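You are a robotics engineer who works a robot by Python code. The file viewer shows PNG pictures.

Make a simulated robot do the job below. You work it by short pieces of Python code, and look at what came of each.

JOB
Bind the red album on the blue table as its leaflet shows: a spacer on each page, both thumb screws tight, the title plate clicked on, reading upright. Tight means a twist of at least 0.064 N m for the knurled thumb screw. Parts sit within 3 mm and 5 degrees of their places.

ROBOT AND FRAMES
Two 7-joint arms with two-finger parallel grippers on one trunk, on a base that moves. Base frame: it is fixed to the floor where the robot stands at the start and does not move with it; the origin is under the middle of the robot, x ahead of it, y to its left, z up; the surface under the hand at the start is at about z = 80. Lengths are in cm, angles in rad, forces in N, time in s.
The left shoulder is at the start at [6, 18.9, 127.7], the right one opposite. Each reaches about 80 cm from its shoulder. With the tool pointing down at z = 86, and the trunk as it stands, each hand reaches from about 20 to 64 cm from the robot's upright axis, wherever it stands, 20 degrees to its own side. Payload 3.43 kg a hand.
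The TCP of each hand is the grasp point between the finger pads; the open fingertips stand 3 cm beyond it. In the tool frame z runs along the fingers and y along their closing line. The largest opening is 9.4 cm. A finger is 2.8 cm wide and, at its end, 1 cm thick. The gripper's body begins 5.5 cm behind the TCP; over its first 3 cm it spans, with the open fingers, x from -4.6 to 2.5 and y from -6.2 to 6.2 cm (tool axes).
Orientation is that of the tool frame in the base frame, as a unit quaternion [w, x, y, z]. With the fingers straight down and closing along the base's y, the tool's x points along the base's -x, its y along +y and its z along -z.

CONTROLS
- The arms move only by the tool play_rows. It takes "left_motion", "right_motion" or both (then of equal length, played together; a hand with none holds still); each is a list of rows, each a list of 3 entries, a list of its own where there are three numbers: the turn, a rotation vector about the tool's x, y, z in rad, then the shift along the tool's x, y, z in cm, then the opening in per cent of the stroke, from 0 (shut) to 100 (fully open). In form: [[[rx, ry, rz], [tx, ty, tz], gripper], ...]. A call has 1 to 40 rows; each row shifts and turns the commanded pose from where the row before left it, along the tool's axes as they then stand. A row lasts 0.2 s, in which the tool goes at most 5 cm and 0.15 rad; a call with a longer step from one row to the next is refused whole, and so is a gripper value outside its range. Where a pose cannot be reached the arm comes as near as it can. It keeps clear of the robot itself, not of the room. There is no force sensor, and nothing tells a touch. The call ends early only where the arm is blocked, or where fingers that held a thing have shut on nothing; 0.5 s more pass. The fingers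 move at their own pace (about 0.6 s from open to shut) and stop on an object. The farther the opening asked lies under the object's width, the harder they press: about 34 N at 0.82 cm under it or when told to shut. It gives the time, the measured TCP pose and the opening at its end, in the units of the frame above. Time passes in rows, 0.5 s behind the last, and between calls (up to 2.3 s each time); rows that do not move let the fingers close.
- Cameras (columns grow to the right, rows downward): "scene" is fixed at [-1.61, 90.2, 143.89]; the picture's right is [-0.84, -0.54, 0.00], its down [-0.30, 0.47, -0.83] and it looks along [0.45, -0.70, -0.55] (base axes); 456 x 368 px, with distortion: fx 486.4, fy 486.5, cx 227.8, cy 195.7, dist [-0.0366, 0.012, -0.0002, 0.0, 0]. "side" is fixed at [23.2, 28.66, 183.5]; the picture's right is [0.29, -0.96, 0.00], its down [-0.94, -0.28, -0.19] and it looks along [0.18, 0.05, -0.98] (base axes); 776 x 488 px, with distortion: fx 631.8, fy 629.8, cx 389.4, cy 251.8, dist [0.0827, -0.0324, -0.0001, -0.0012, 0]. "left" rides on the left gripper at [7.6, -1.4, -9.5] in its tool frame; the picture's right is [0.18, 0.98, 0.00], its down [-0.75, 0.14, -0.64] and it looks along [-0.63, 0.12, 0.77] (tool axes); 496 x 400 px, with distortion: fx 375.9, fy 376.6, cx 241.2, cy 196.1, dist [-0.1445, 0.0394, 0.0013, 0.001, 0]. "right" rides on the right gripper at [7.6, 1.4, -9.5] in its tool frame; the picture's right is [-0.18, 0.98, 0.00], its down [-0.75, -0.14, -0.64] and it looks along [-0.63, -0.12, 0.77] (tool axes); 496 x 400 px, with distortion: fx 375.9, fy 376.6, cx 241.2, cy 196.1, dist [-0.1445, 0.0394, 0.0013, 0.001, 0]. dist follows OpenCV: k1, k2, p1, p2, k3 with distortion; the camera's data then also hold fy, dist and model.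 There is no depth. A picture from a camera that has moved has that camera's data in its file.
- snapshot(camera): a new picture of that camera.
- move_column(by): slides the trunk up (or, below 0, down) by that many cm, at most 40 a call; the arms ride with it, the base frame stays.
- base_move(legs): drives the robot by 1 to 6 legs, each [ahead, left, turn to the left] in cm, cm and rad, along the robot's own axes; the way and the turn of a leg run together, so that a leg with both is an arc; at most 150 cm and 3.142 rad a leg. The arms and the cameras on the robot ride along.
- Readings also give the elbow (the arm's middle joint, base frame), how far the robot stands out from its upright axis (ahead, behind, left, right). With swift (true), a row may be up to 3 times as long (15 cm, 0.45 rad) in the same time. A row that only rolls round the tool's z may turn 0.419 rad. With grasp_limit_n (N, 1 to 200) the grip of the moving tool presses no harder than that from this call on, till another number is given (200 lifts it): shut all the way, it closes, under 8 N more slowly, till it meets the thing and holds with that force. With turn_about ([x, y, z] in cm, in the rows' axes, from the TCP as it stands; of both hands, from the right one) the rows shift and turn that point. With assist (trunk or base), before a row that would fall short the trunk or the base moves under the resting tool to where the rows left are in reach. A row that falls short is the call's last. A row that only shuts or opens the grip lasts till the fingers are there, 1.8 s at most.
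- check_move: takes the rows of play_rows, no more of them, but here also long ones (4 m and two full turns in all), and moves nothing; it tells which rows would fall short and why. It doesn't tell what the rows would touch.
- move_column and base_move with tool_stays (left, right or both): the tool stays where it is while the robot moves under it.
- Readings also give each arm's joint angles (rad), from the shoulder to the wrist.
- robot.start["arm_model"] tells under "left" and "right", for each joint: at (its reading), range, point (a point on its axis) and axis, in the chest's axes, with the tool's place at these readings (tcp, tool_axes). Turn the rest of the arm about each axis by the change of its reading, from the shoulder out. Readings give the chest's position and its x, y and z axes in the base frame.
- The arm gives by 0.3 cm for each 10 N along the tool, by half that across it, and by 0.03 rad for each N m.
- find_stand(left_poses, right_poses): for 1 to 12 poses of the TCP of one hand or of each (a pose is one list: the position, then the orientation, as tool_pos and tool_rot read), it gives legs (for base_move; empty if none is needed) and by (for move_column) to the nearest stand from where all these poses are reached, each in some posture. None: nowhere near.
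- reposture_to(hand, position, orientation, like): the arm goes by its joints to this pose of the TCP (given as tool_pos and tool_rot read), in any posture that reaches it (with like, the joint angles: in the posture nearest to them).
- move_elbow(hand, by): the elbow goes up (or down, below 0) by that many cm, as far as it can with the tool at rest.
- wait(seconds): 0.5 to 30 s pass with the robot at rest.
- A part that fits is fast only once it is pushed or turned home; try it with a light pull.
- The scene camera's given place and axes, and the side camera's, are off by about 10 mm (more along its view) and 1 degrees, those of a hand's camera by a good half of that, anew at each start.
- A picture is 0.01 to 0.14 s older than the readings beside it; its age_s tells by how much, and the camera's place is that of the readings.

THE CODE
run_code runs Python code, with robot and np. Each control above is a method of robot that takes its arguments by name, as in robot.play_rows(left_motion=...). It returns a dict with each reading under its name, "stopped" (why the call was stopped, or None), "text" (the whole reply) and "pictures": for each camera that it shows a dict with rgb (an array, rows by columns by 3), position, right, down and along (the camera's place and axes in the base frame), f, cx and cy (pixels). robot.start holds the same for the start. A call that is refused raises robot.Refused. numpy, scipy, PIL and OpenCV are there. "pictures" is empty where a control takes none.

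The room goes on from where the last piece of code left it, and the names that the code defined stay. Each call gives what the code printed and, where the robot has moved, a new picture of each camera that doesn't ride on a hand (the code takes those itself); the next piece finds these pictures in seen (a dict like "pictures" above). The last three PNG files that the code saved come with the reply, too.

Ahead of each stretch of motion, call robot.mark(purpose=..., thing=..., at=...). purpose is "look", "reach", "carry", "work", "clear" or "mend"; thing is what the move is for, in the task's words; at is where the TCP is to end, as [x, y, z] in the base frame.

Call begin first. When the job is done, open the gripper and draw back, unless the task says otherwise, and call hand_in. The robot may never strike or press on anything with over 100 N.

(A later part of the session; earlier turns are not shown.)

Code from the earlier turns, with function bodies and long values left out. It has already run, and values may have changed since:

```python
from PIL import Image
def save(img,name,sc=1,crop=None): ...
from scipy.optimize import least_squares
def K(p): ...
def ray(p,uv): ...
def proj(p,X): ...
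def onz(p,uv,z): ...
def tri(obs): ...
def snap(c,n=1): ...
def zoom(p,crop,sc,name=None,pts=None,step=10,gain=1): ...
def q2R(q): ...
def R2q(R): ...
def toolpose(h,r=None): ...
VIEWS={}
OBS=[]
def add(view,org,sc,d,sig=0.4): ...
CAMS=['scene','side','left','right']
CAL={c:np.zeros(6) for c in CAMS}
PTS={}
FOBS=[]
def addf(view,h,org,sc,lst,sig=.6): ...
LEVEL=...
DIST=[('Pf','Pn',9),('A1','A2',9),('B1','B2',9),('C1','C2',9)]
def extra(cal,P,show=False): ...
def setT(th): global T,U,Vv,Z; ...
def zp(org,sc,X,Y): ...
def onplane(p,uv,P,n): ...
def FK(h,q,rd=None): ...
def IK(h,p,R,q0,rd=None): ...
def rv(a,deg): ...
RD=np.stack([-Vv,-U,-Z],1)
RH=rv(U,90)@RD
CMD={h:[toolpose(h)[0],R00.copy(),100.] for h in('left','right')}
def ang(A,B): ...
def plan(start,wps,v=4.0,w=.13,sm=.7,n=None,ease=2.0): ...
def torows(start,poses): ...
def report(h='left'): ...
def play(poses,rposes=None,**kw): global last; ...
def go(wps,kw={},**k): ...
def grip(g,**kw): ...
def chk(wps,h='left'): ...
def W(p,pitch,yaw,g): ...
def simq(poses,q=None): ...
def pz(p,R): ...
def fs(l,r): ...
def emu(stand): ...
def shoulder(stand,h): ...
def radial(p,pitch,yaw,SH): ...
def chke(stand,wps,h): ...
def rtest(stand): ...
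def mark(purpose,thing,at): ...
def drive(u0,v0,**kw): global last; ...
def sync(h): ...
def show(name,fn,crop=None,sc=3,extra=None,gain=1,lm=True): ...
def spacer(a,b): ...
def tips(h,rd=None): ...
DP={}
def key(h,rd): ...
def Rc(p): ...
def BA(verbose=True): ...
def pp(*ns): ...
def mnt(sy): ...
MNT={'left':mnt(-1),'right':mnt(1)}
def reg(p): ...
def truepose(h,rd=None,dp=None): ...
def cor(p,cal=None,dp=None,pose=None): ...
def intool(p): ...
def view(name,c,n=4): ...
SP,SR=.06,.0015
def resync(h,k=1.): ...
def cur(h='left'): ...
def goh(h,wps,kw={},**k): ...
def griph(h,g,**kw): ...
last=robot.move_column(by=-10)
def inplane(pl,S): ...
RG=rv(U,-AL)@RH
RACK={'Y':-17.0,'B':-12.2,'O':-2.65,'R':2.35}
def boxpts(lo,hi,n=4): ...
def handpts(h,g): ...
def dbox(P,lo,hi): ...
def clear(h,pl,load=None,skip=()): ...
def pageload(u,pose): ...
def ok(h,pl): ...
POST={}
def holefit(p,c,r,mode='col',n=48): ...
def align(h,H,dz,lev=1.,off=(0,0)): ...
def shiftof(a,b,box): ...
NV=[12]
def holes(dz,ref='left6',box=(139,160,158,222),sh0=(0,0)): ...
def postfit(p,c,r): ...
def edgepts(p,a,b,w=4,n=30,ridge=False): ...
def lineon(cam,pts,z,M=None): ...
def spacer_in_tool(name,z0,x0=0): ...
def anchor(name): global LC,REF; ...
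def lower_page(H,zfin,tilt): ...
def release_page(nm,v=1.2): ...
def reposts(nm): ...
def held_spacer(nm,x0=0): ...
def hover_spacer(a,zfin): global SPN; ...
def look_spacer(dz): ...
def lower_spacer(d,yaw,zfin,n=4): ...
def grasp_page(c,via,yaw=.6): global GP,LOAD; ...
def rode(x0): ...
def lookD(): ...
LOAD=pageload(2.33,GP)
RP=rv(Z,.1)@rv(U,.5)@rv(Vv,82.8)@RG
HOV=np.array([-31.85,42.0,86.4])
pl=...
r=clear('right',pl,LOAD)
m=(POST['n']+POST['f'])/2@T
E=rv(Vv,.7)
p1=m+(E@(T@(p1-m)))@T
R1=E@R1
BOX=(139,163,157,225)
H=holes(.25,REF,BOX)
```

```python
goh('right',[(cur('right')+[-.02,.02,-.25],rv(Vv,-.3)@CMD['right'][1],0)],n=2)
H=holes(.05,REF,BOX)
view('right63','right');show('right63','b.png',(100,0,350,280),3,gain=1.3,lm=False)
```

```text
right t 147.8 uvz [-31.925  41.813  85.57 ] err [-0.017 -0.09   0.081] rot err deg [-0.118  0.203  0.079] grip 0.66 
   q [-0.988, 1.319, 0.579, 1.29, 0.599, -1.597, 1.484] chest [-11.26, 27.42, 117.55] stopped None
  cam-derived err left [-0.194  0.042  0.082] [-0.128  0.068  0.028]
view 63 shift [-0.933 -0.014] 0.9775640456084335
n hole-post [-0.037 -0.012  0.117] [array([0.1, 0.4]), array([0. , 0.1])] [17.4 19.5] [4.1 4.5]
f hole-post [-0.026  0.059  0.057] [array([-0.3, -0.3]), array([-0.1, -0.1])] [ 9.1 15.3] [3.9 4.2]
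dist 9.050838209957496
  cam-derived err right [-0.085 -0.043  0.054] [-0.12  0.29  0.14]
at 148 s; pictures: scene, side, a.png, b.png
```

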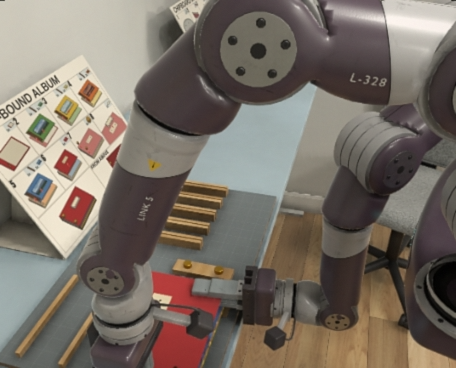

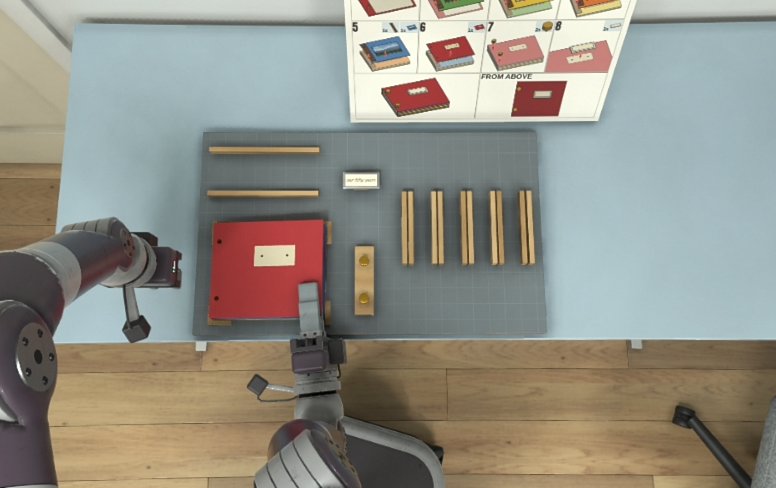

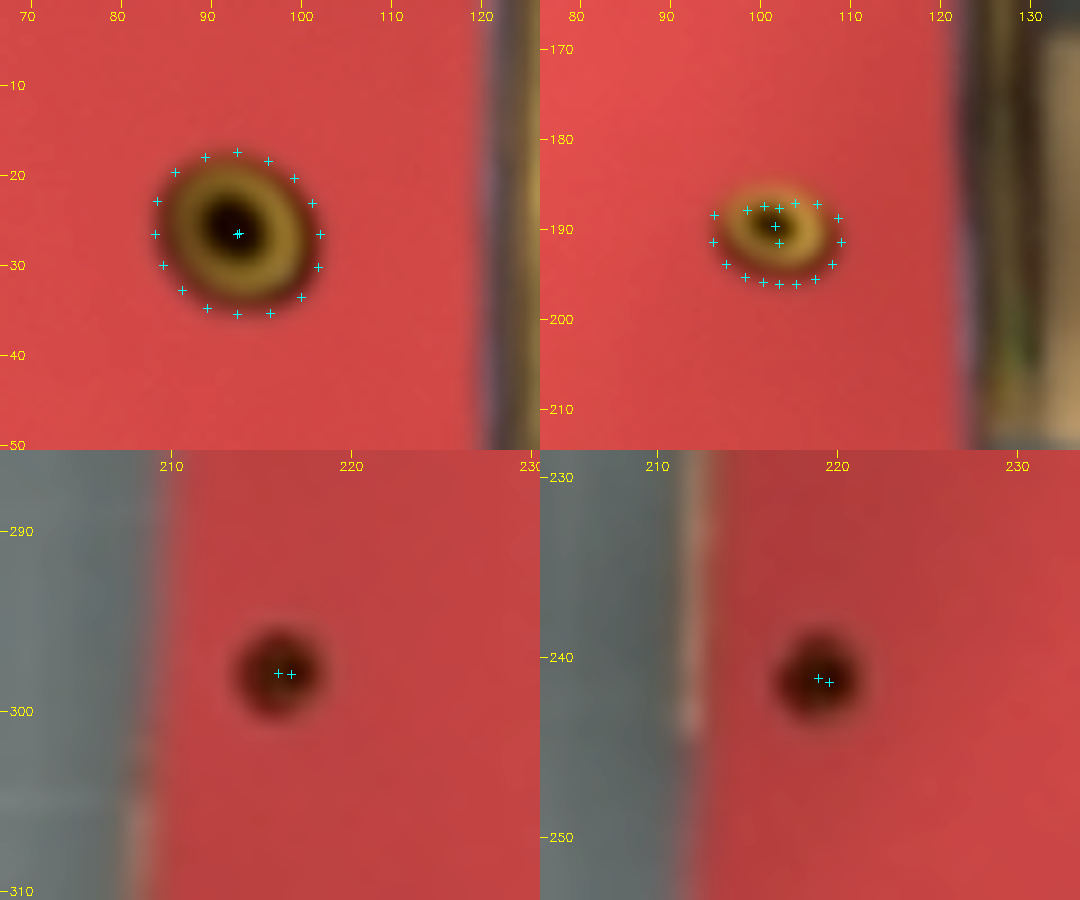

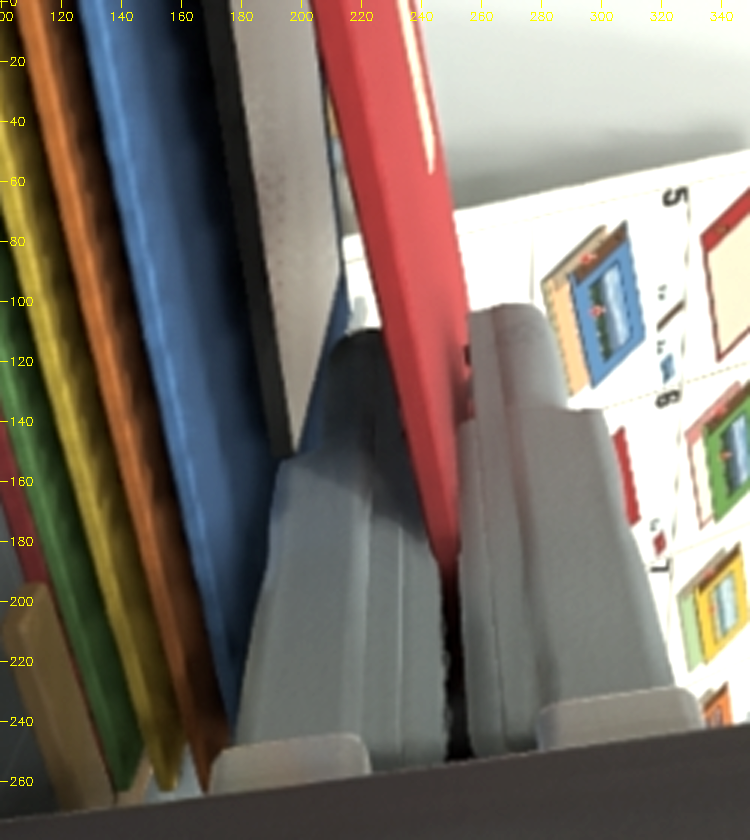

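```python
tg=np.array([-48.5,45.9,86.72]);mark('work','front cover',tg)
go([(tg+[-.3,0,1.6],RD,22),(tg,RD,22)],v=1.8)
view('left64','left');show('left64','a.png',(100,0,400,270),4,[POST['n'],POST['f']],1.2,lm=False);NV[0]=65
```

```text
left t 149.3 uvz [-48.654  45.799  86.86 ] err [-0.154 -0.101  0.14 ] rot err deg [0.017 0.113 0.082] grip 2.24 
   q [0.36, 0.585, 0.726, 1.464, -0.012, 0.363, -0.059] chest [-11.26, 27.41, 117.56] stopped None
  cam-derived err left [-0.193 -0.036  0.126] [-0.137  0.228  0.066]
at 149 s; pictures: scene, side, a.png
```

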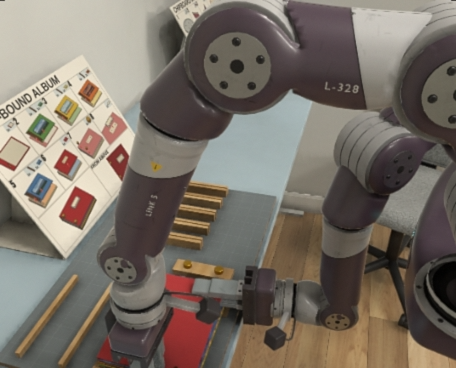

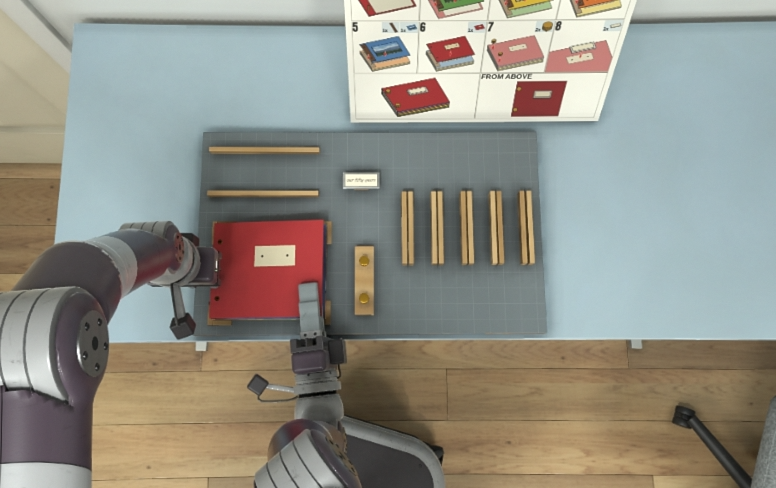

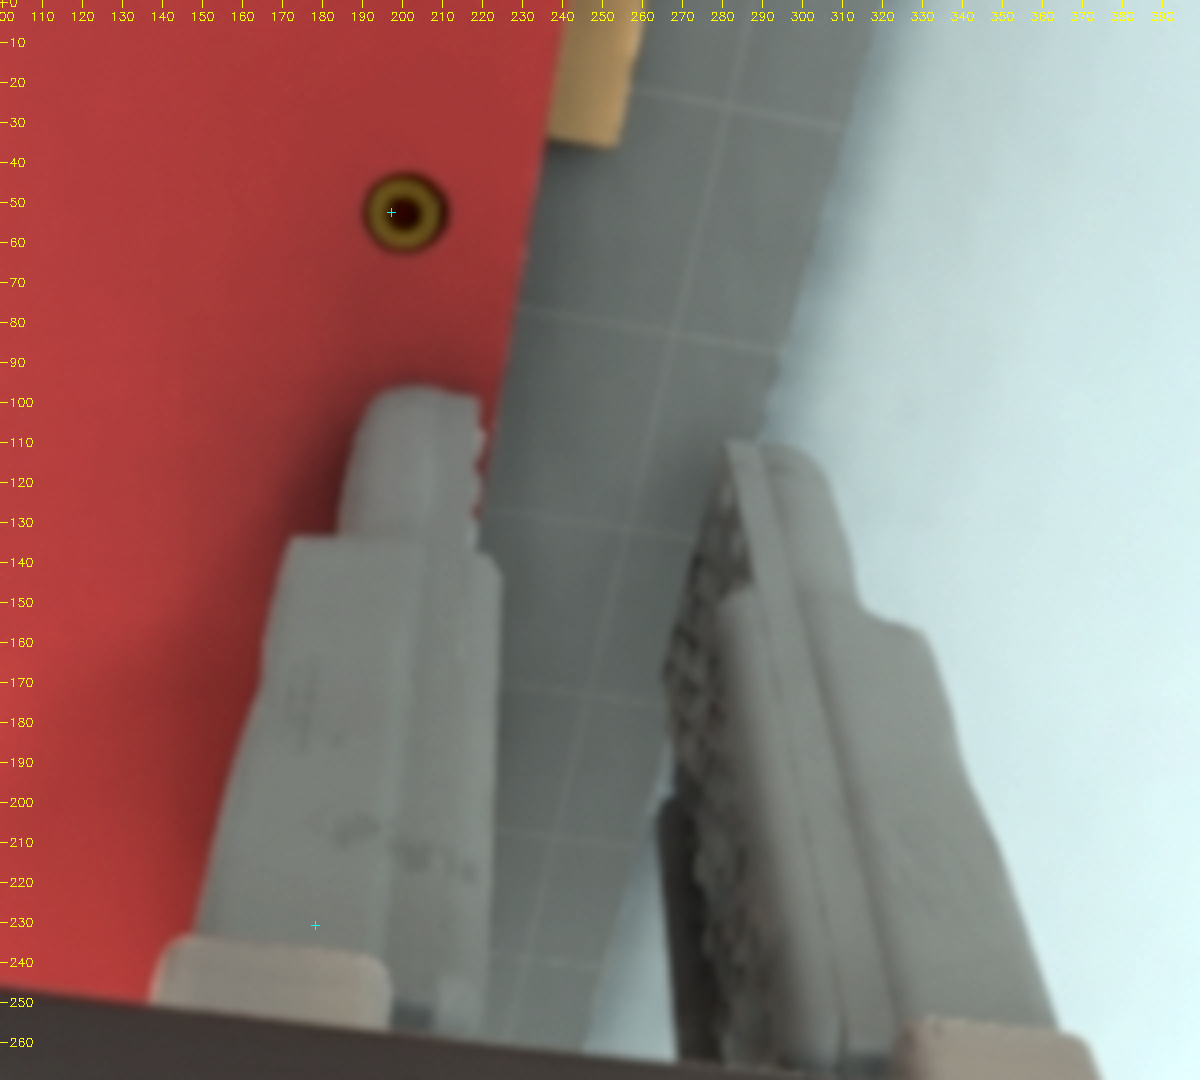

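```python
p1=cur('right');R1=CMD['right'][1];pe=np.array([-27.5,p1[1]-.2,p1[2]+.1])
mark('clear','front cover',pe)
pr=[[T@(p1+[0,0,.12]),R1,14]]*2;pr+=plan(pr[-1],[(pe,R1,14)],v=.9)
p0=cur();pl=[[T@(p0-[0,0,.12+.08*i/(len(pr)-1)]),RD,22] for i in range(len(pr))]
ok('right',pr);play(pl,pr)
view('left65','left');show('left65','a.png',(100,0,400,270),3,None,1.2,lm=False);NV[0]=66
view('right65','right');show('right65','b.png',(60,0,350,280),3,gain=1.2,lm=False)
zoom(view('side65','side'),(195,200,395,345),7,'c.png')
```

```text
every row is in reach
left t 151.6 uvz [-48.641  45.91   86.78 ] err [-0.141  0.01   0.26 ] rot err deg [-0.13  -0.097 -0.162] grip 1.96 
   q [0.363, 0.595, 0.724, 1.457, 0.003, 0.365, -0.08] chest [-11.26, 27.36, 117.65] stopped None
right t 151.6 uvz [-27.441  41.593  85.71 ] err [ 0.059 -0.11   0.121] rot err deg [-0.2   -0.081  0.029] grip 1.35 
   q [-0.871, 1.281, 0.644, 1.354, 0.485, -1.677, 1.515] chest [-11.26, 27.36, 117.65] stopped None
  cam-derived err left [-0.081  0.062  0.202] [-0.256 -0.134 -0.137]
  cam-derived err right [-0.122 -0.083  0.186] [-0.177 -0.008  0.16 ]
at 152 s; pictures: scene, side, a.png, b.png, c.png
```

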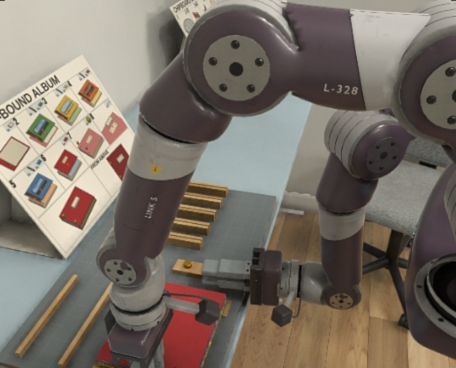

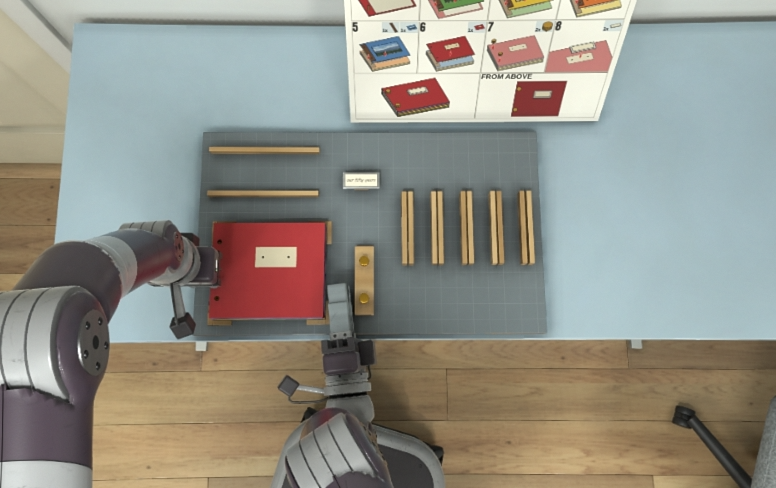

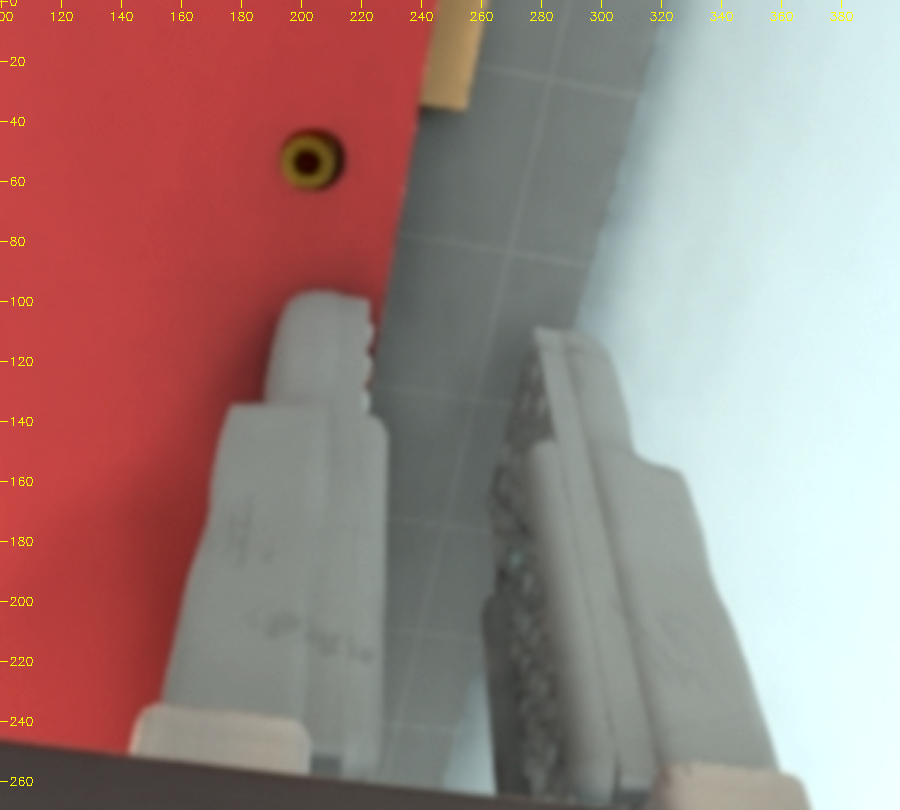

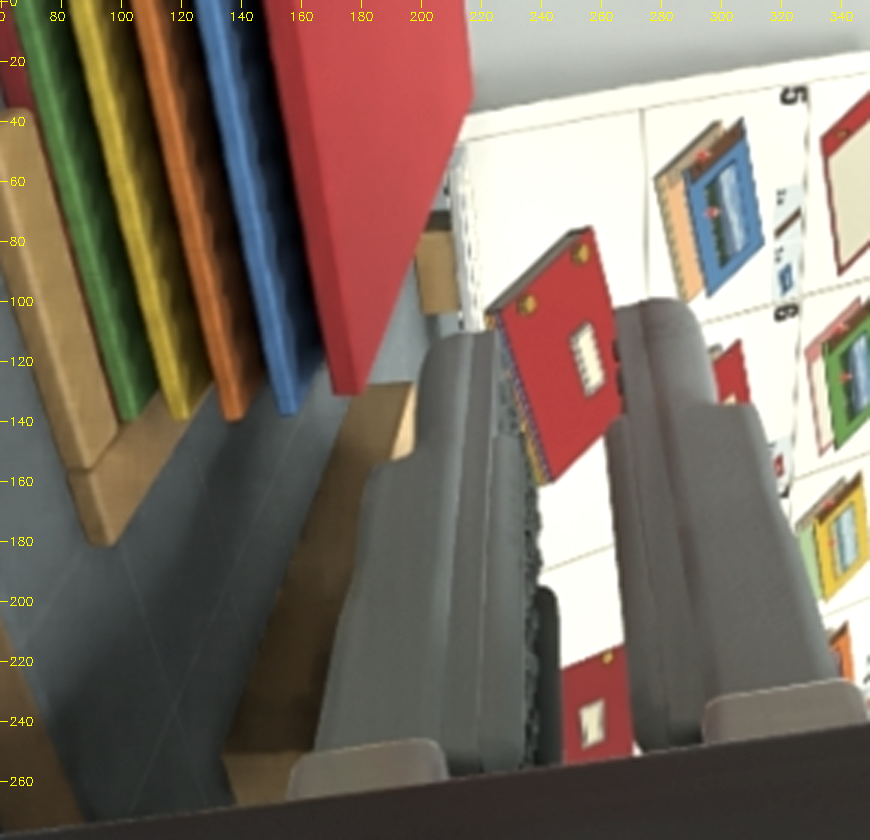

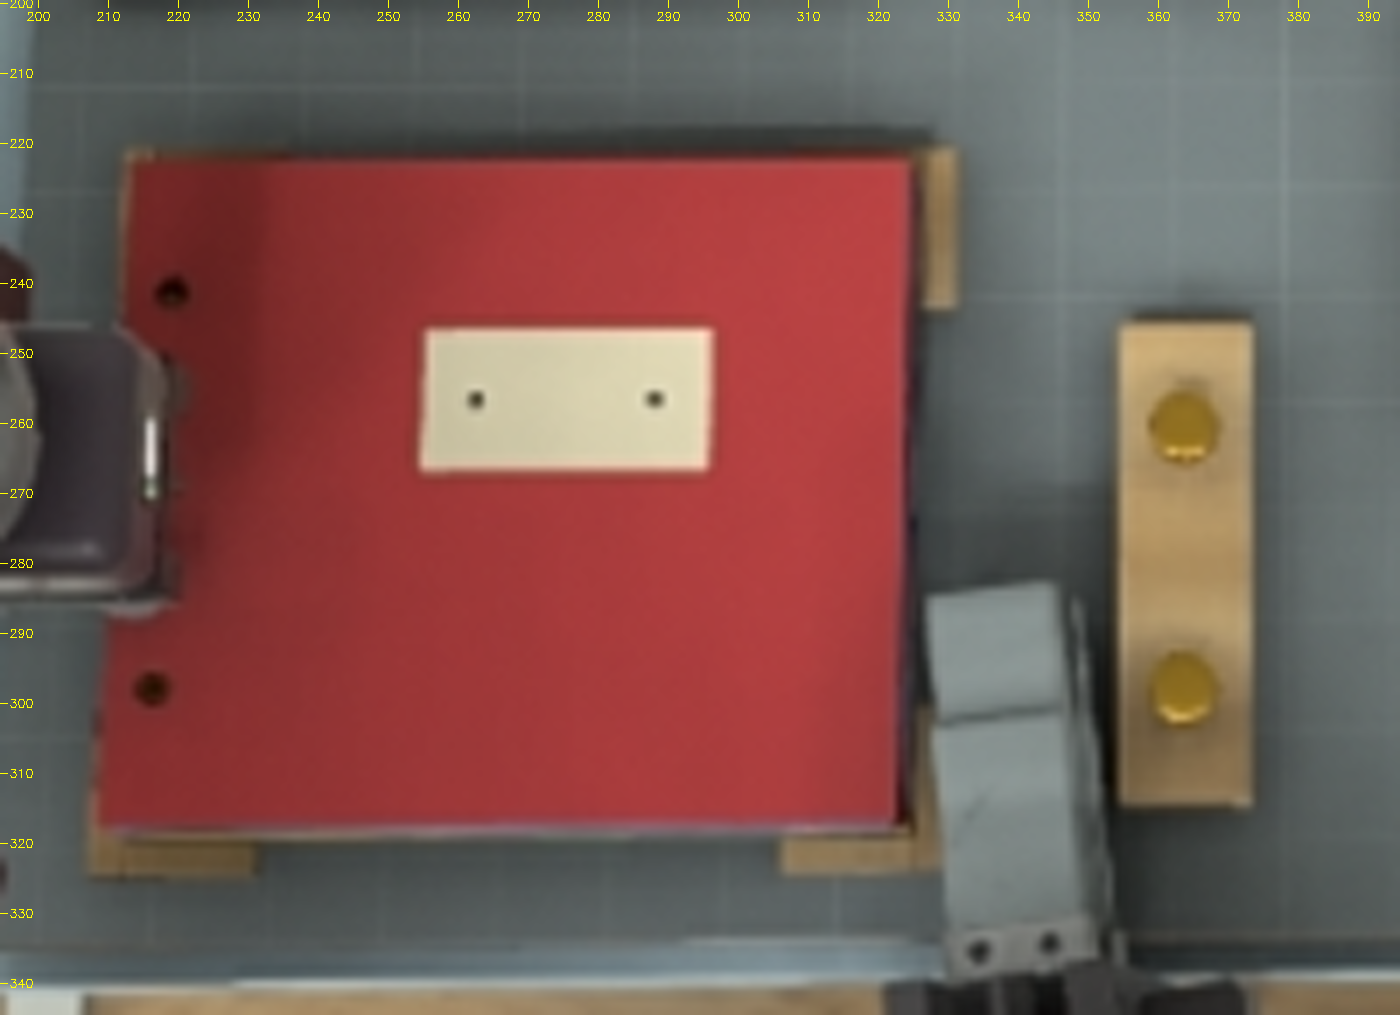

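```python
ROBS=rv(Z,50)@rv(Vv,90)@RH
pr=plan(CMD['right'],[((-27.3,39,87.3),R1,20),((-29,33.5,87.5),rv(Z,12)@rv(Vv,87)@RG,35),((-36.5,32,87.5),ROBS,55)],v=3)
ALB=((-47.7,39.9,80),(-29.9,55.1,83.7))
r=clear('right',pr);ok('right',pr);print(min(dbox((handpts('right',g_)@R_.T+p_)@T,*ALB) for p_,R_,g_ in pr))
pp('S1','S2')
mark('clear','front cover',(-36.5,32,87.5))
play(None,pr)
S1=PTS['S1']@T
pl=plan(CMD['left'],[(cur()+[0,0,2.5],RD,24),((S1[0]-2,S1[1],90),RD,34),((S1[0]+.08,S1[1],87.3),RD,34)],v=3.5)
r=clear('left',pl);ok('left',pl)
mark('reach','thumb screw',(S1[0],S1[1],85.5))
play(pl)
view('left66','left');show('left66','a.png',(100,0,400,270),4,None,1.2);NV[0]=67
view('right66','right');show('right66','b.png',(0,0,496,280),3,[POST['n'],POST['f']],gain=1.2,lm=False)
```

```text
10 {'table': (1.0, 0), 'mat': (1.33, 0), 'screws': (1.04, 0), 'plate': (16.36, 0), 'other': (6.7, 9)}
every row is in reach
0.9459219451200872
S1 [-23.776  49.029  82.774]
S2 [-23.771  43.063  82.773]
right t 153.9 uvz [-36.485  31.976  87.49 ] err [ 0.015 -0.024 -0.01 ] rot err deg [-0.005 -0.181 -0.348] grip 5.09 
   q [-0.77, 1.159, 0.829, 1.412, -0.398, -1.812, 1.468] chest [-11.29, 27.28, 117.78] stopped None
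11 {'table': (3.3, 0), 'mat': (2.7, 0), 'screws': (1.2, 10), 'plate': (10.71, 10), 'other': (6.31, 3)}
every row is in reach
left t 156.6 uvz [-23.821  48.872  87.31 ] err [-0.125 -0.156  0.01 ] rot err deg [0.243 0.08  0.082] grip 3.13 
   q [-0.206, 0.829, 0.541, 1.166, -0.007, 0.6, 0.501] chest [-11.24, 27.23, 117.78] stopped None
  cam-derived err left [-0.18  -0.071  0.162] [ 0.09  -0.069  0.015]
  cam-derived err right [0.096 0.023 0.131] [ 0.036 -0.039 -0.108]
at 157 s; pictures: scene, side, a.png, b.png
```

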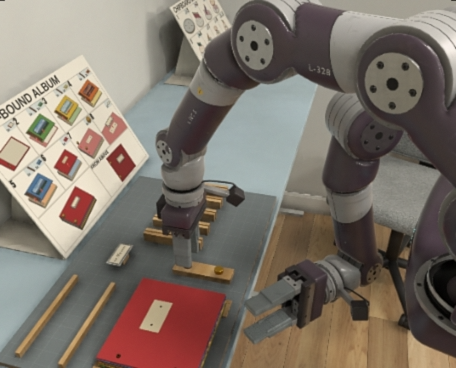

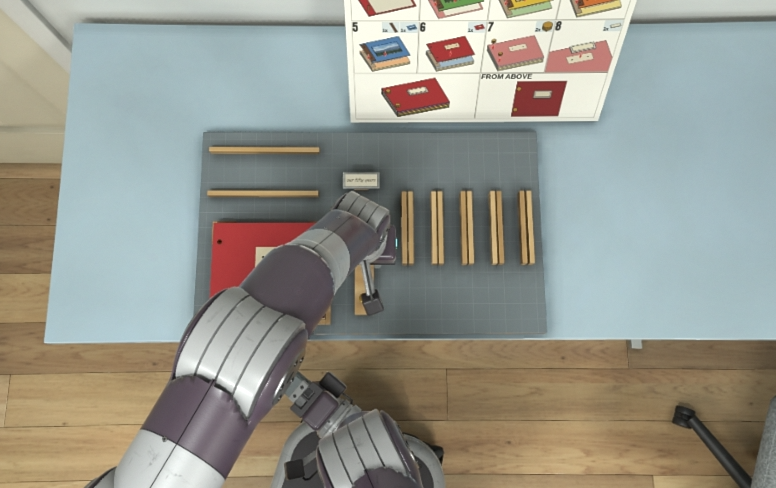

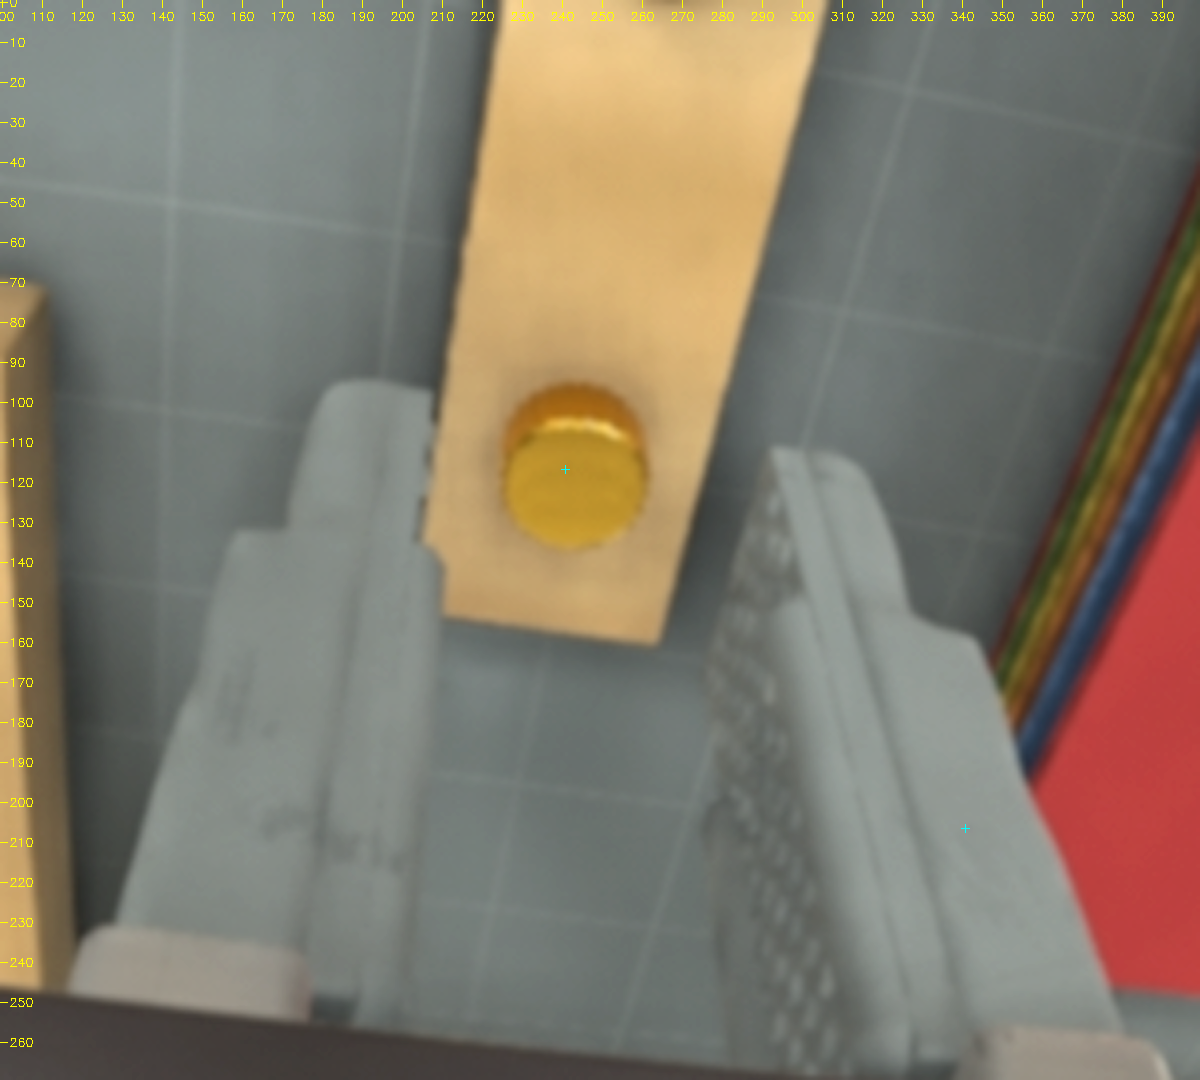

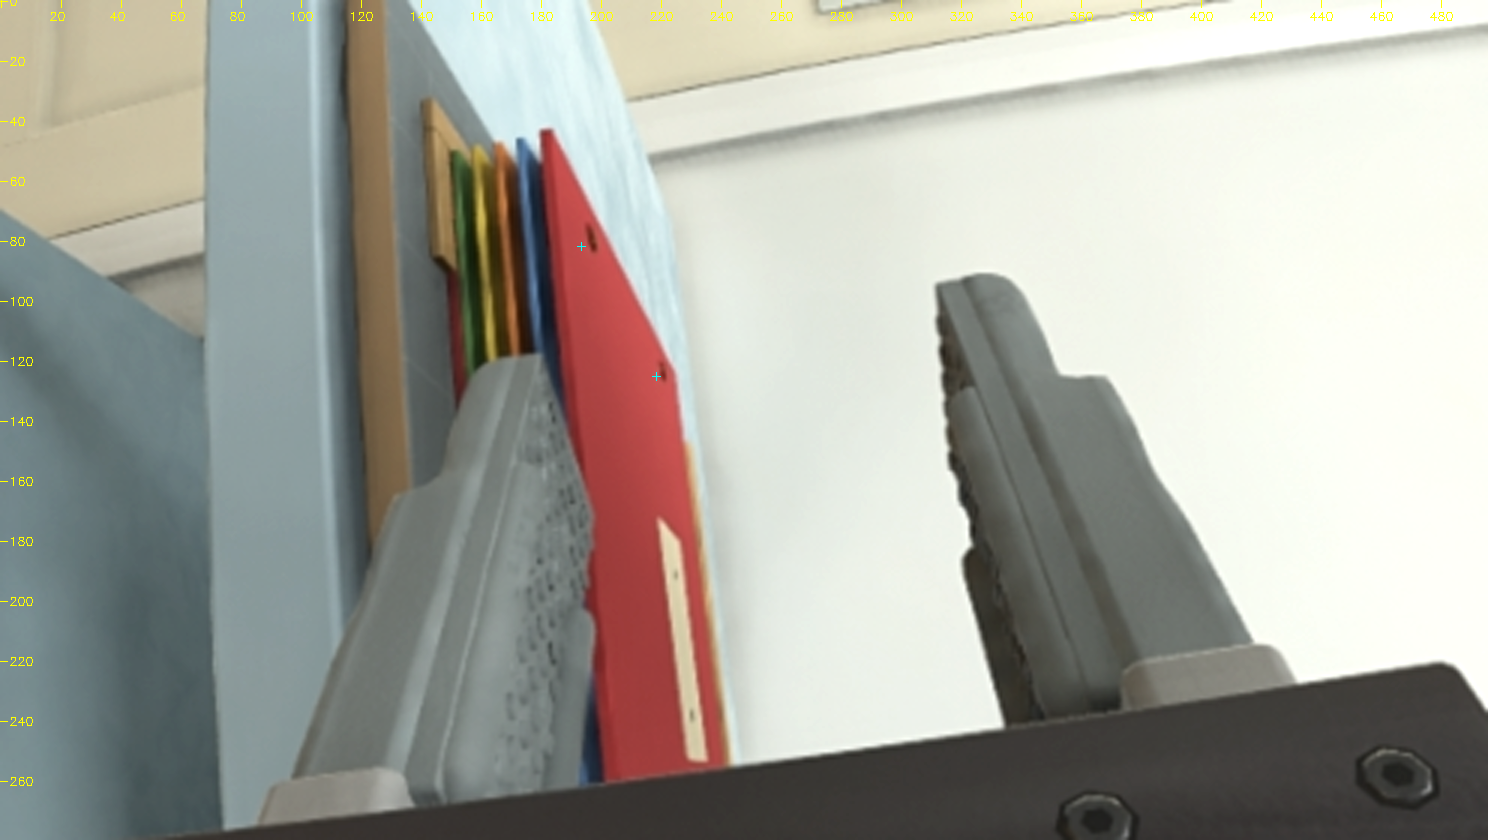

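```python
def headfit(l,X0,r=None,z=None):
    p=intool(l);X=np.array(X0,float);rr=r or .76
    for it in range(2):
        pts=[]
        for a_ in np.radians(np.linspace(105,255,16)):
            q0,q1=proj(p,np.array([X+rr*np.array([np.cos(a_+e),np.sin(a_+e),0]) for e in(-.03,.03)]));pts.append(edgepts(l,q0,q1,w=3.5,n=2).mean(0))
        Q=np.array([onz(p,q,X[2]) for q in pts])
        s_=least_squares(lambda x:np.append(np.linalg.norm(Q[:,:2]-x[:2],axis=1)-x[2],(x[2]-rr)*(10 if r else 0)),[X[0],X[1],rr],loss='soft_l1',f_scale=.01);X[:2]=s_.x[:2]
    print('head',X,'r',s_.x[2],s_.fun.std());return X
l=VIEWS['left66'];Xh=headfit(l,onz(intool(l),(243.2,120.3),4.62))
p1=cur()+(RD@(Xh-[0,.03,2.62]))@T
go([(p1,RD,26)],n=3)
l=view('left67','left');Xh=headfit(l,[0,0,2.68]);show('left67','a.png',(170,70,330,200),7,None,1.2,lm=False)
```

```text
head [-0.262  0.054  4.62 ] r 0.7894481763255424 0.011192136859212885
left t 157.6 uvz [-23.801  49.252  85.46 ] err [-0.081 -0.038  0.16 ] rot err deg [ 0.113 -0.017  0.082] grip 2.37 
   q [-0.202, 0.895, 0.534, 1.121, -0.003, 0.59, 0.492] chest [-11.24, 27.24, 117.88] stopped None
  cam-derived err left [-0.11  -0.045  0.136] [-0.032  0.06   0.034]
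head [0.01  0.078 2.68 ] r 0.7659024006227518 0.007213638273432443
at 158 s; pictures: scene, side, a.png
```

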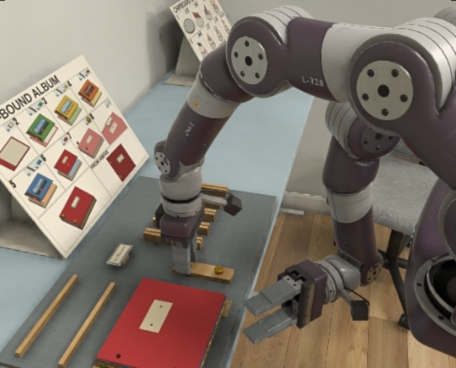

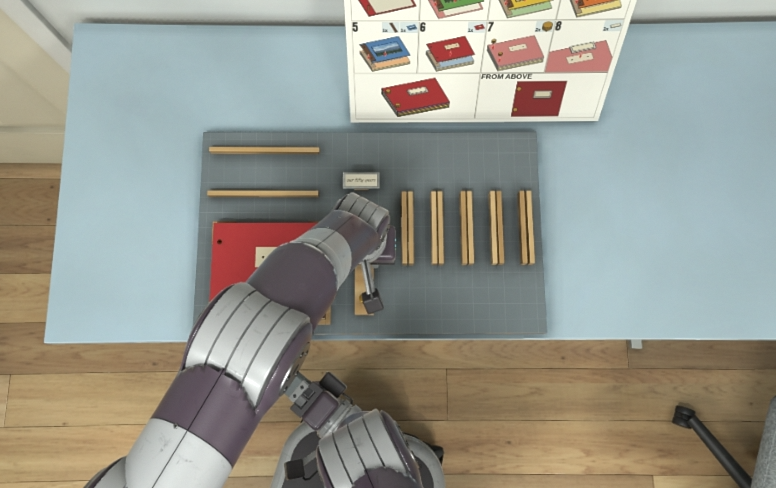

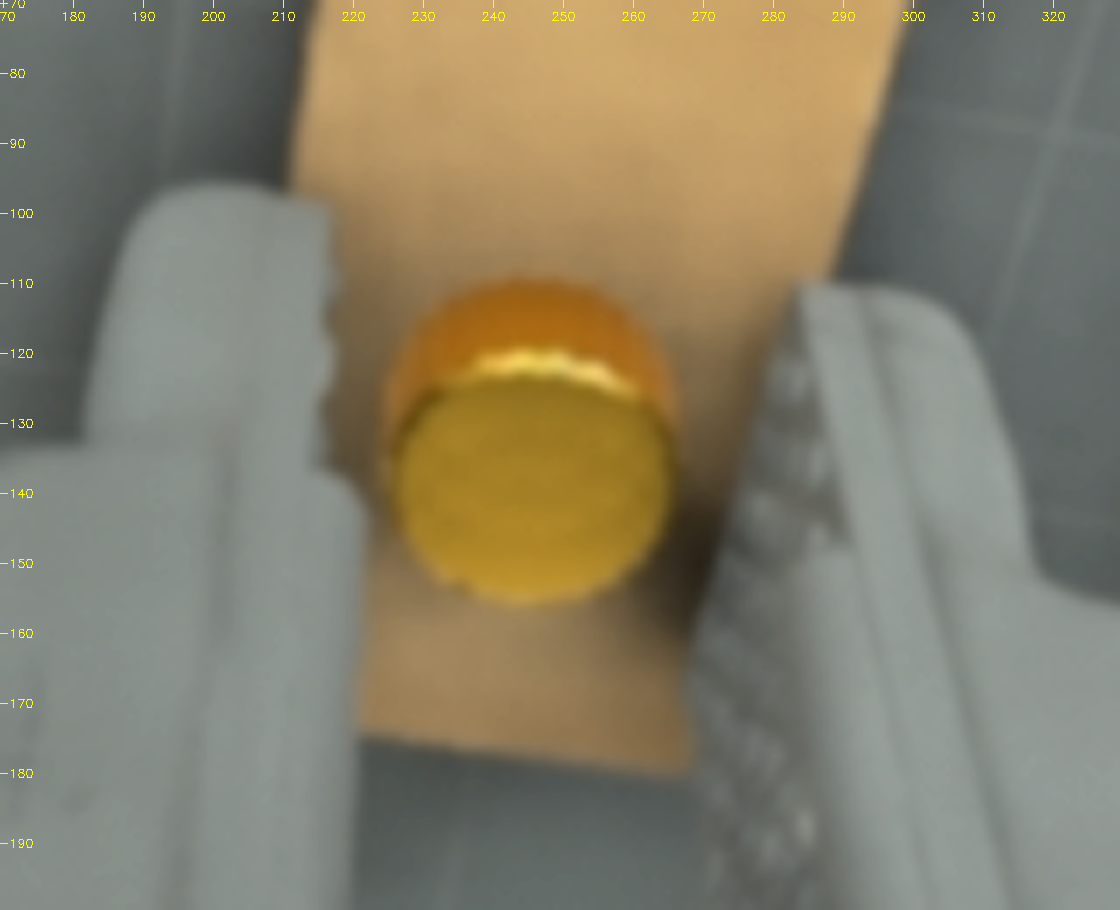

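```python
grip(0,grasp_limit_n=10)
assert 1.3<last['left_grip_width']<1.8
l=view('left68','left');Xh=headfit(l,[0,0.03,2.70])
PF=POST['f']@T;PN=POST['n']@T;Y0=160
RY=lambda y:rv(Z,y)@RD
pl=plan(CMD['left'],[(cur()+[0,0,4.5],RD,0),((-35,51,91),RY(80),0),((PF[0]+.08,PF[1],89.2),RY(Y0),0)],v=2.5,w=.145,sm=.5)
r=clear('left',pl);ok('left',pl)
mark('carry','thumb screw',(PF[0],PF[1],87.5))
play(pl)
def both(i,c='f',sc=12):
    l=view('left%d'%i,'left');r_=view('right%d'%i,'right');NV[0]=i+1
    show('left%d'%i,'a.png',(100,0,400,270),4,None,1.2,lm=False)
    im=zoom(r_,(205,90,275,155) if c=='f' else (180,45,250,110),sc,gain=1.3);Image.fromarray(im).save('b.png');return l,r_
l,r_=both(69)
```

```text
left t 158.5 uvz [-23.776  49.266  85.44 ] err [-0.056 -0.025  0.14 ] rot err deg [-0.227  0.033 -0.048] grip 1.53 
   q [-0.201, 0.899, 0.532, 1.117, 0.0, 0.595, 0.489] chest [-11.23, 27.24, 117.88] stopped None
  cam-derived err left [-0.085 -0.071  0.164] [-0.328  0.002  0.075]
head [-0.093  0.154  2.7  ] r 0.7069617503715123 0.03355183327272802
24 {'table': (2.1, 0), 'mat': (1.5, 0), 'screws': (-0.5, 0), 'plate': (10.28, 6), 'other': (9.4, 0)}
every row is in reach
left t 163.7 uvz [-46.537  52.128  89.28 ] err [-0.084  0.158  0.08 ] rot err deg [ 0.145  0.073 -0.499] grip 1.53 
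   q [0.307, 0.703, 0.585, 1.29, -0.003, 0.559, 2.77] chest [-11.28, 27.35, 117.85] stopped None
  cam-derived err left [-0.353  0.069  0.048] [ 0.217  0.117 -0.336]
  cam-derived err right [0.064 0.053 0.118] [ 0.016 -0.056 -0.107]
at 164 s; pictures: scene, side, a.png, b.png
```

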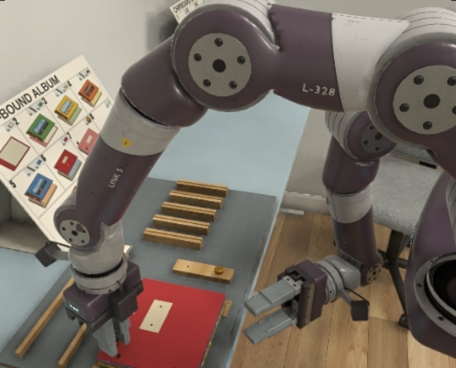

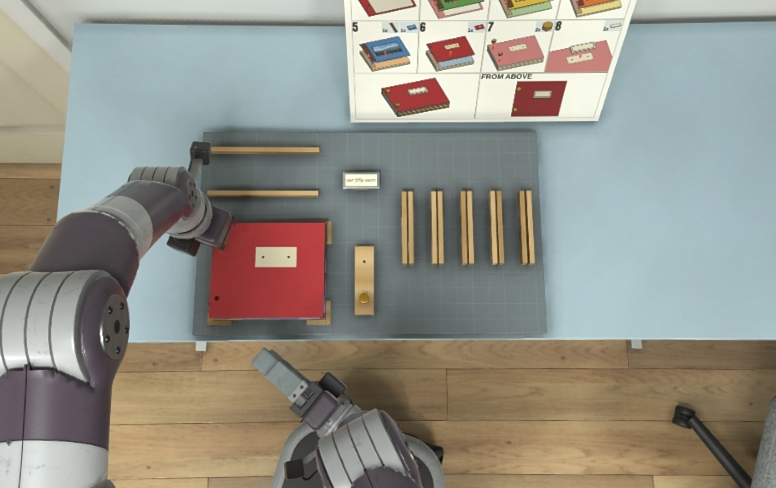

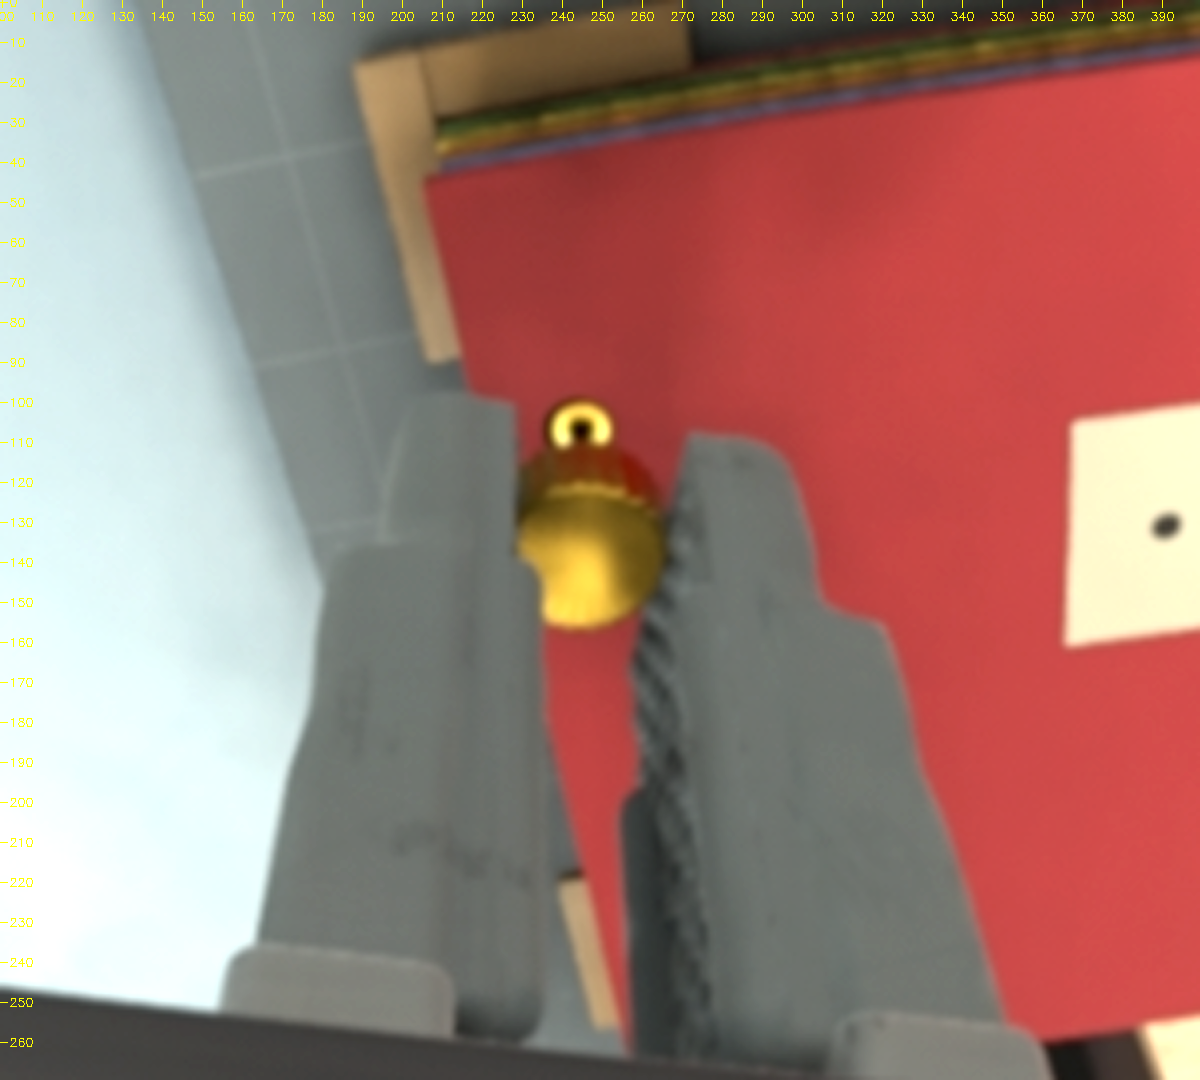

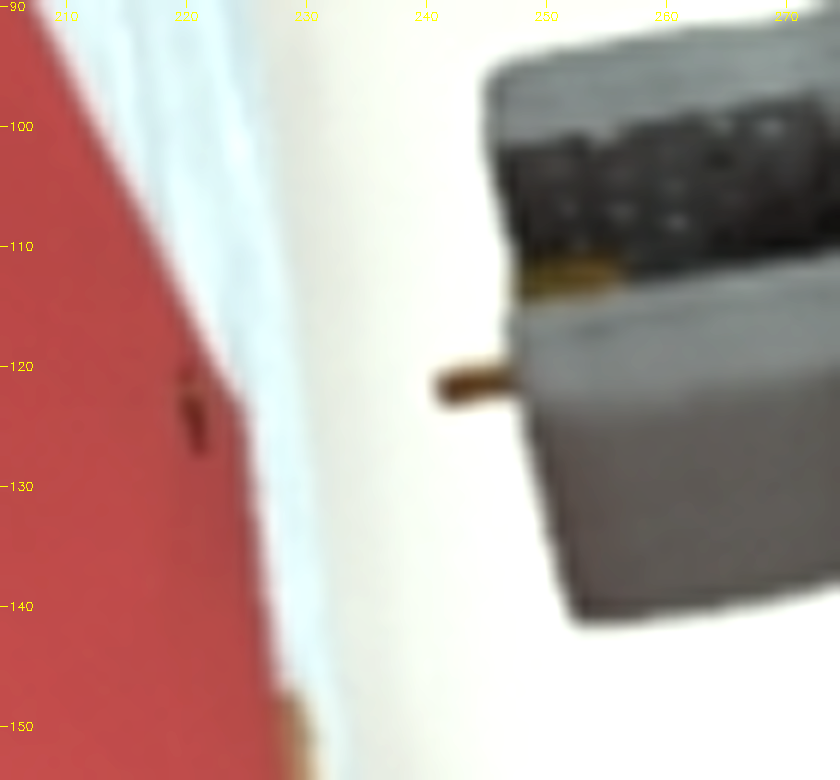

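```python
import copy
OLD=copy.deepcopy((CAL,PTS,DP,POST))
def addpx(v,sig=.4,**d):
    for n,q in d.items(): OBS.append((v,n,np.array(q,float),sig))
addpx('left19',A1=(262.43,13.66),A2=(223.7,198.2))
addpx('left30',C2=(260.69,40.45),C1=(225.2,210.65))
addpx('left45',.6,D1=(126,163.7),S1=(453.5,273))
addpx('left46',D1=(238,137))
addpx('left66',.6,S1=(243.2,120.6));addpx('left67',.6,S1=(245.6,139.3))
addpx('left69',.8,Pf=(244.8,106.7),Kf=(188,15.5))
addpx('left32',.8,Pn=(93.39,22.09),Pf=(102.96,186.66),Kf=(143.9,212.9),Kn=(151.1,10.1))
addpx('left58',.8,Pn=(94.03,26.42),Pf=(102.53,189.71),Kf=(144.4,215.4),Kn=(152.1,14.4))
addpx('left6',.6,Kf=(148,213.7),Kn=(154.3,12))
def BA(GO,verbose=True,commit=True):
    cnt={}
    for o in OBS: cnt[o[1]]=cnt.get(o[1],0)+1
    names=sorted(n for n in cnt if cnt[n]>1)
    for n in names:
        if n not in PTS: PTS[n]=onz(cor(VIEWS['left6']),[o[2] for o in OBS if o[1]==n and o[0]=='left6'][0],81.22)
    by={}
    for o in OBS:
        if o[1] in names: by.setdefault(o[0],[]).append(o)
    ks=sorted({key(VIEWS[v]['cam'],VIEWS[v]['rd']) for v in by if VIEWS[v]['cam'] in MNT})
    x0=np.concatenate([CAL[c] for c in CAMS]+[PTS[n] for n in names]+[DP.get(k,np.zeros(6)) for k in ks]+[[GO,1.36]]);o0=24+3*len(names)
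    def un(x): return {c:x[6*i:6*i+6] for i,c in enumerate(CAMS)},{n:x[24+3*i:27+3*i] for i,n in enumerate(names)},{k:x[o0+6*i:o0+6*i+6] for i,k in enumerate(ks)}
    def f(x,show=False):
        cal,P,dp=un(x); r=[];C={v:cor(VIEWS[v],cal,dp) for v in set(by)|{o[0] for o in FOBS}}
        for v,os_ in by.items():
            e=proj(C[v],np.array([P[o[1]] for o in os_]))-np.array([o[2] for o in os_]);r.append((e/np.array([o[3] for o in os_])[:,None]).ravel())
            if show:
                for o,ee in zip(os_,e):
                    if np.linalg.norm(ee)>2.5*o[3]: print('  res',v,o[1],ee)
        for v,h,sx,sy,px,sig in FOBS:
            rd=VIEWS[v]['rd'];t,Rt=truepose(h,rd,dp)
            e=proj(C[v],t+Rt@np.array([sx*x[-1],sy*(rd[h+'_grip_width']+x[-2])/2,3.]))[0]-px; r.append(e/sig)
            if show and np.linalg.norm(e)>2*sig: print('  fres',v,h,sx,sy,e)
        for g in LEVEL+[['Kf','Kn','Wfl']]:
            z=np.array([P[n][2] for n in g]); r.append((z-z.mean())/.03)
        r.append(np.array([np.linalg.norm(P[a]-P[b])-L_ for a,b,L_ in DIST])/.02)
        for c in CAMS: r.append(cal[c]/((1 if c in('scene','side') else .6)*np.array([.7,.7,1.2,.012,.012,.012])))
        for k in ks: r.append(dp[k]/np.array([SP]*3+[SR]*3))
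        r.append([x[-2]/.3,(x[-1]-1.38)/.05])
        return np.concatenate(r)
    sol=least_squares(f,x0,loss='soft_l1',f_scale=2,max_nfev=10); cal,P,dp=un(sol.x); CAL.update(cal); PTS.update(P);DP.update(dp)
    print('cost',sol.cost,len(sol.fun),'gap,FW',sol.x[-2:]);f(sol.x,True)
    cov=np.linalg.inv(sol.jac.T@sol.jac)
    for c in CAMS: print(c,CAL[c][:3],np.degrees(CAL[c][3:]))
    M=MNT['left'][1];print('left cam shift in tool',M@(CAL['left'][:3]-OLD[0]['left'][:3]),'sd',np.sqrt(np.diag(M@cov[12:15,12:15]@M.T)))
    for k in ks: print(k[0],(np.array(k[1])@T).round(1),DP[k][:3]@T)
BA(.1);pp('Pf','Pn','S1','S2','Kf','Tfr')
```

```text
cost 50.23063823790446 533 gap,FW [0.142 1.36 ]
scene [0.06  0.124 0.075] [-0.653  0.527  0.394]
side [0.061 0.393 1.525] [0.372 0.581 0.239]
left [-0.245  0.211 -0.399] [-0.403  0.383  0.686]
right [-0.484  0.387 -0.801] [0.093 0.312 0.593]
left cam shift in tool [ 0.128 -0.068 -0.199] sd [0.03  0.029 0.041]
left [-53.4  45.4  89.8] [ 0.044 -0.018 -0.008]
left [-53.3  45.5  89.9] [-0.027  0.007  0.008]
left [-53.2  45.5  89.8] [-0.013 -0.02   0.016]
left [-28.5  38.2 112.9] [-0.06   0.047 -0.003]
left [-46.2  45.8 113. ] [-0.03   0.028 -0.019]
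left [-6.2 38.5 89. ] [ 0.055 -0.048 -0.003]
left [-46.5  52.1  89.3] [ 0.019 -0.047  0.019]
left [-9.  41.9 86. ] [-0.029  0.038  0.012]
left [-23.8  48.9  87.3] [ 0.025 -0.049 -0.029]
left [-23.8  49.3  85.5] [ 0.004 -0.09  -0.05 ]
left [-0.4 43.4 85.3] [-0.045  0.047  0.034]
left [-37.6  60.7  87. ] [-0.055  0.033  0.01 ]
left [-21.   68.2  88.1] [ 0.084 -0.025  0.085]
left [-21.   68.2  87.2] [0.033 0.057 0.005]
left [-21.   68.3  84.8] [-0.036  0.045 -0.004]
right [-21.   30.5  97.7] [ 0.001  0.017 -0.013]
right [  8.1  34.  107.7] [0.003 0.003 0.001]
right [ -9.4  41.4 107.7] [-0.019  0.042 -0.051]
right [-7.3 42.6 98.2] [ 0.056 -0.083  0.005]
Pf [-46.557  51.944  83.69 ]
Pn [-46.541  42.946  83.696]
S1 [-23.846  49.012  82.943]
S2 [-23.835  43.022  82.935]
Kf [-48.514  55.827  81.373]
Tfr [-21.344  63.847  82.592]
at 164 s; pictures: none, as the robot has not moved
```

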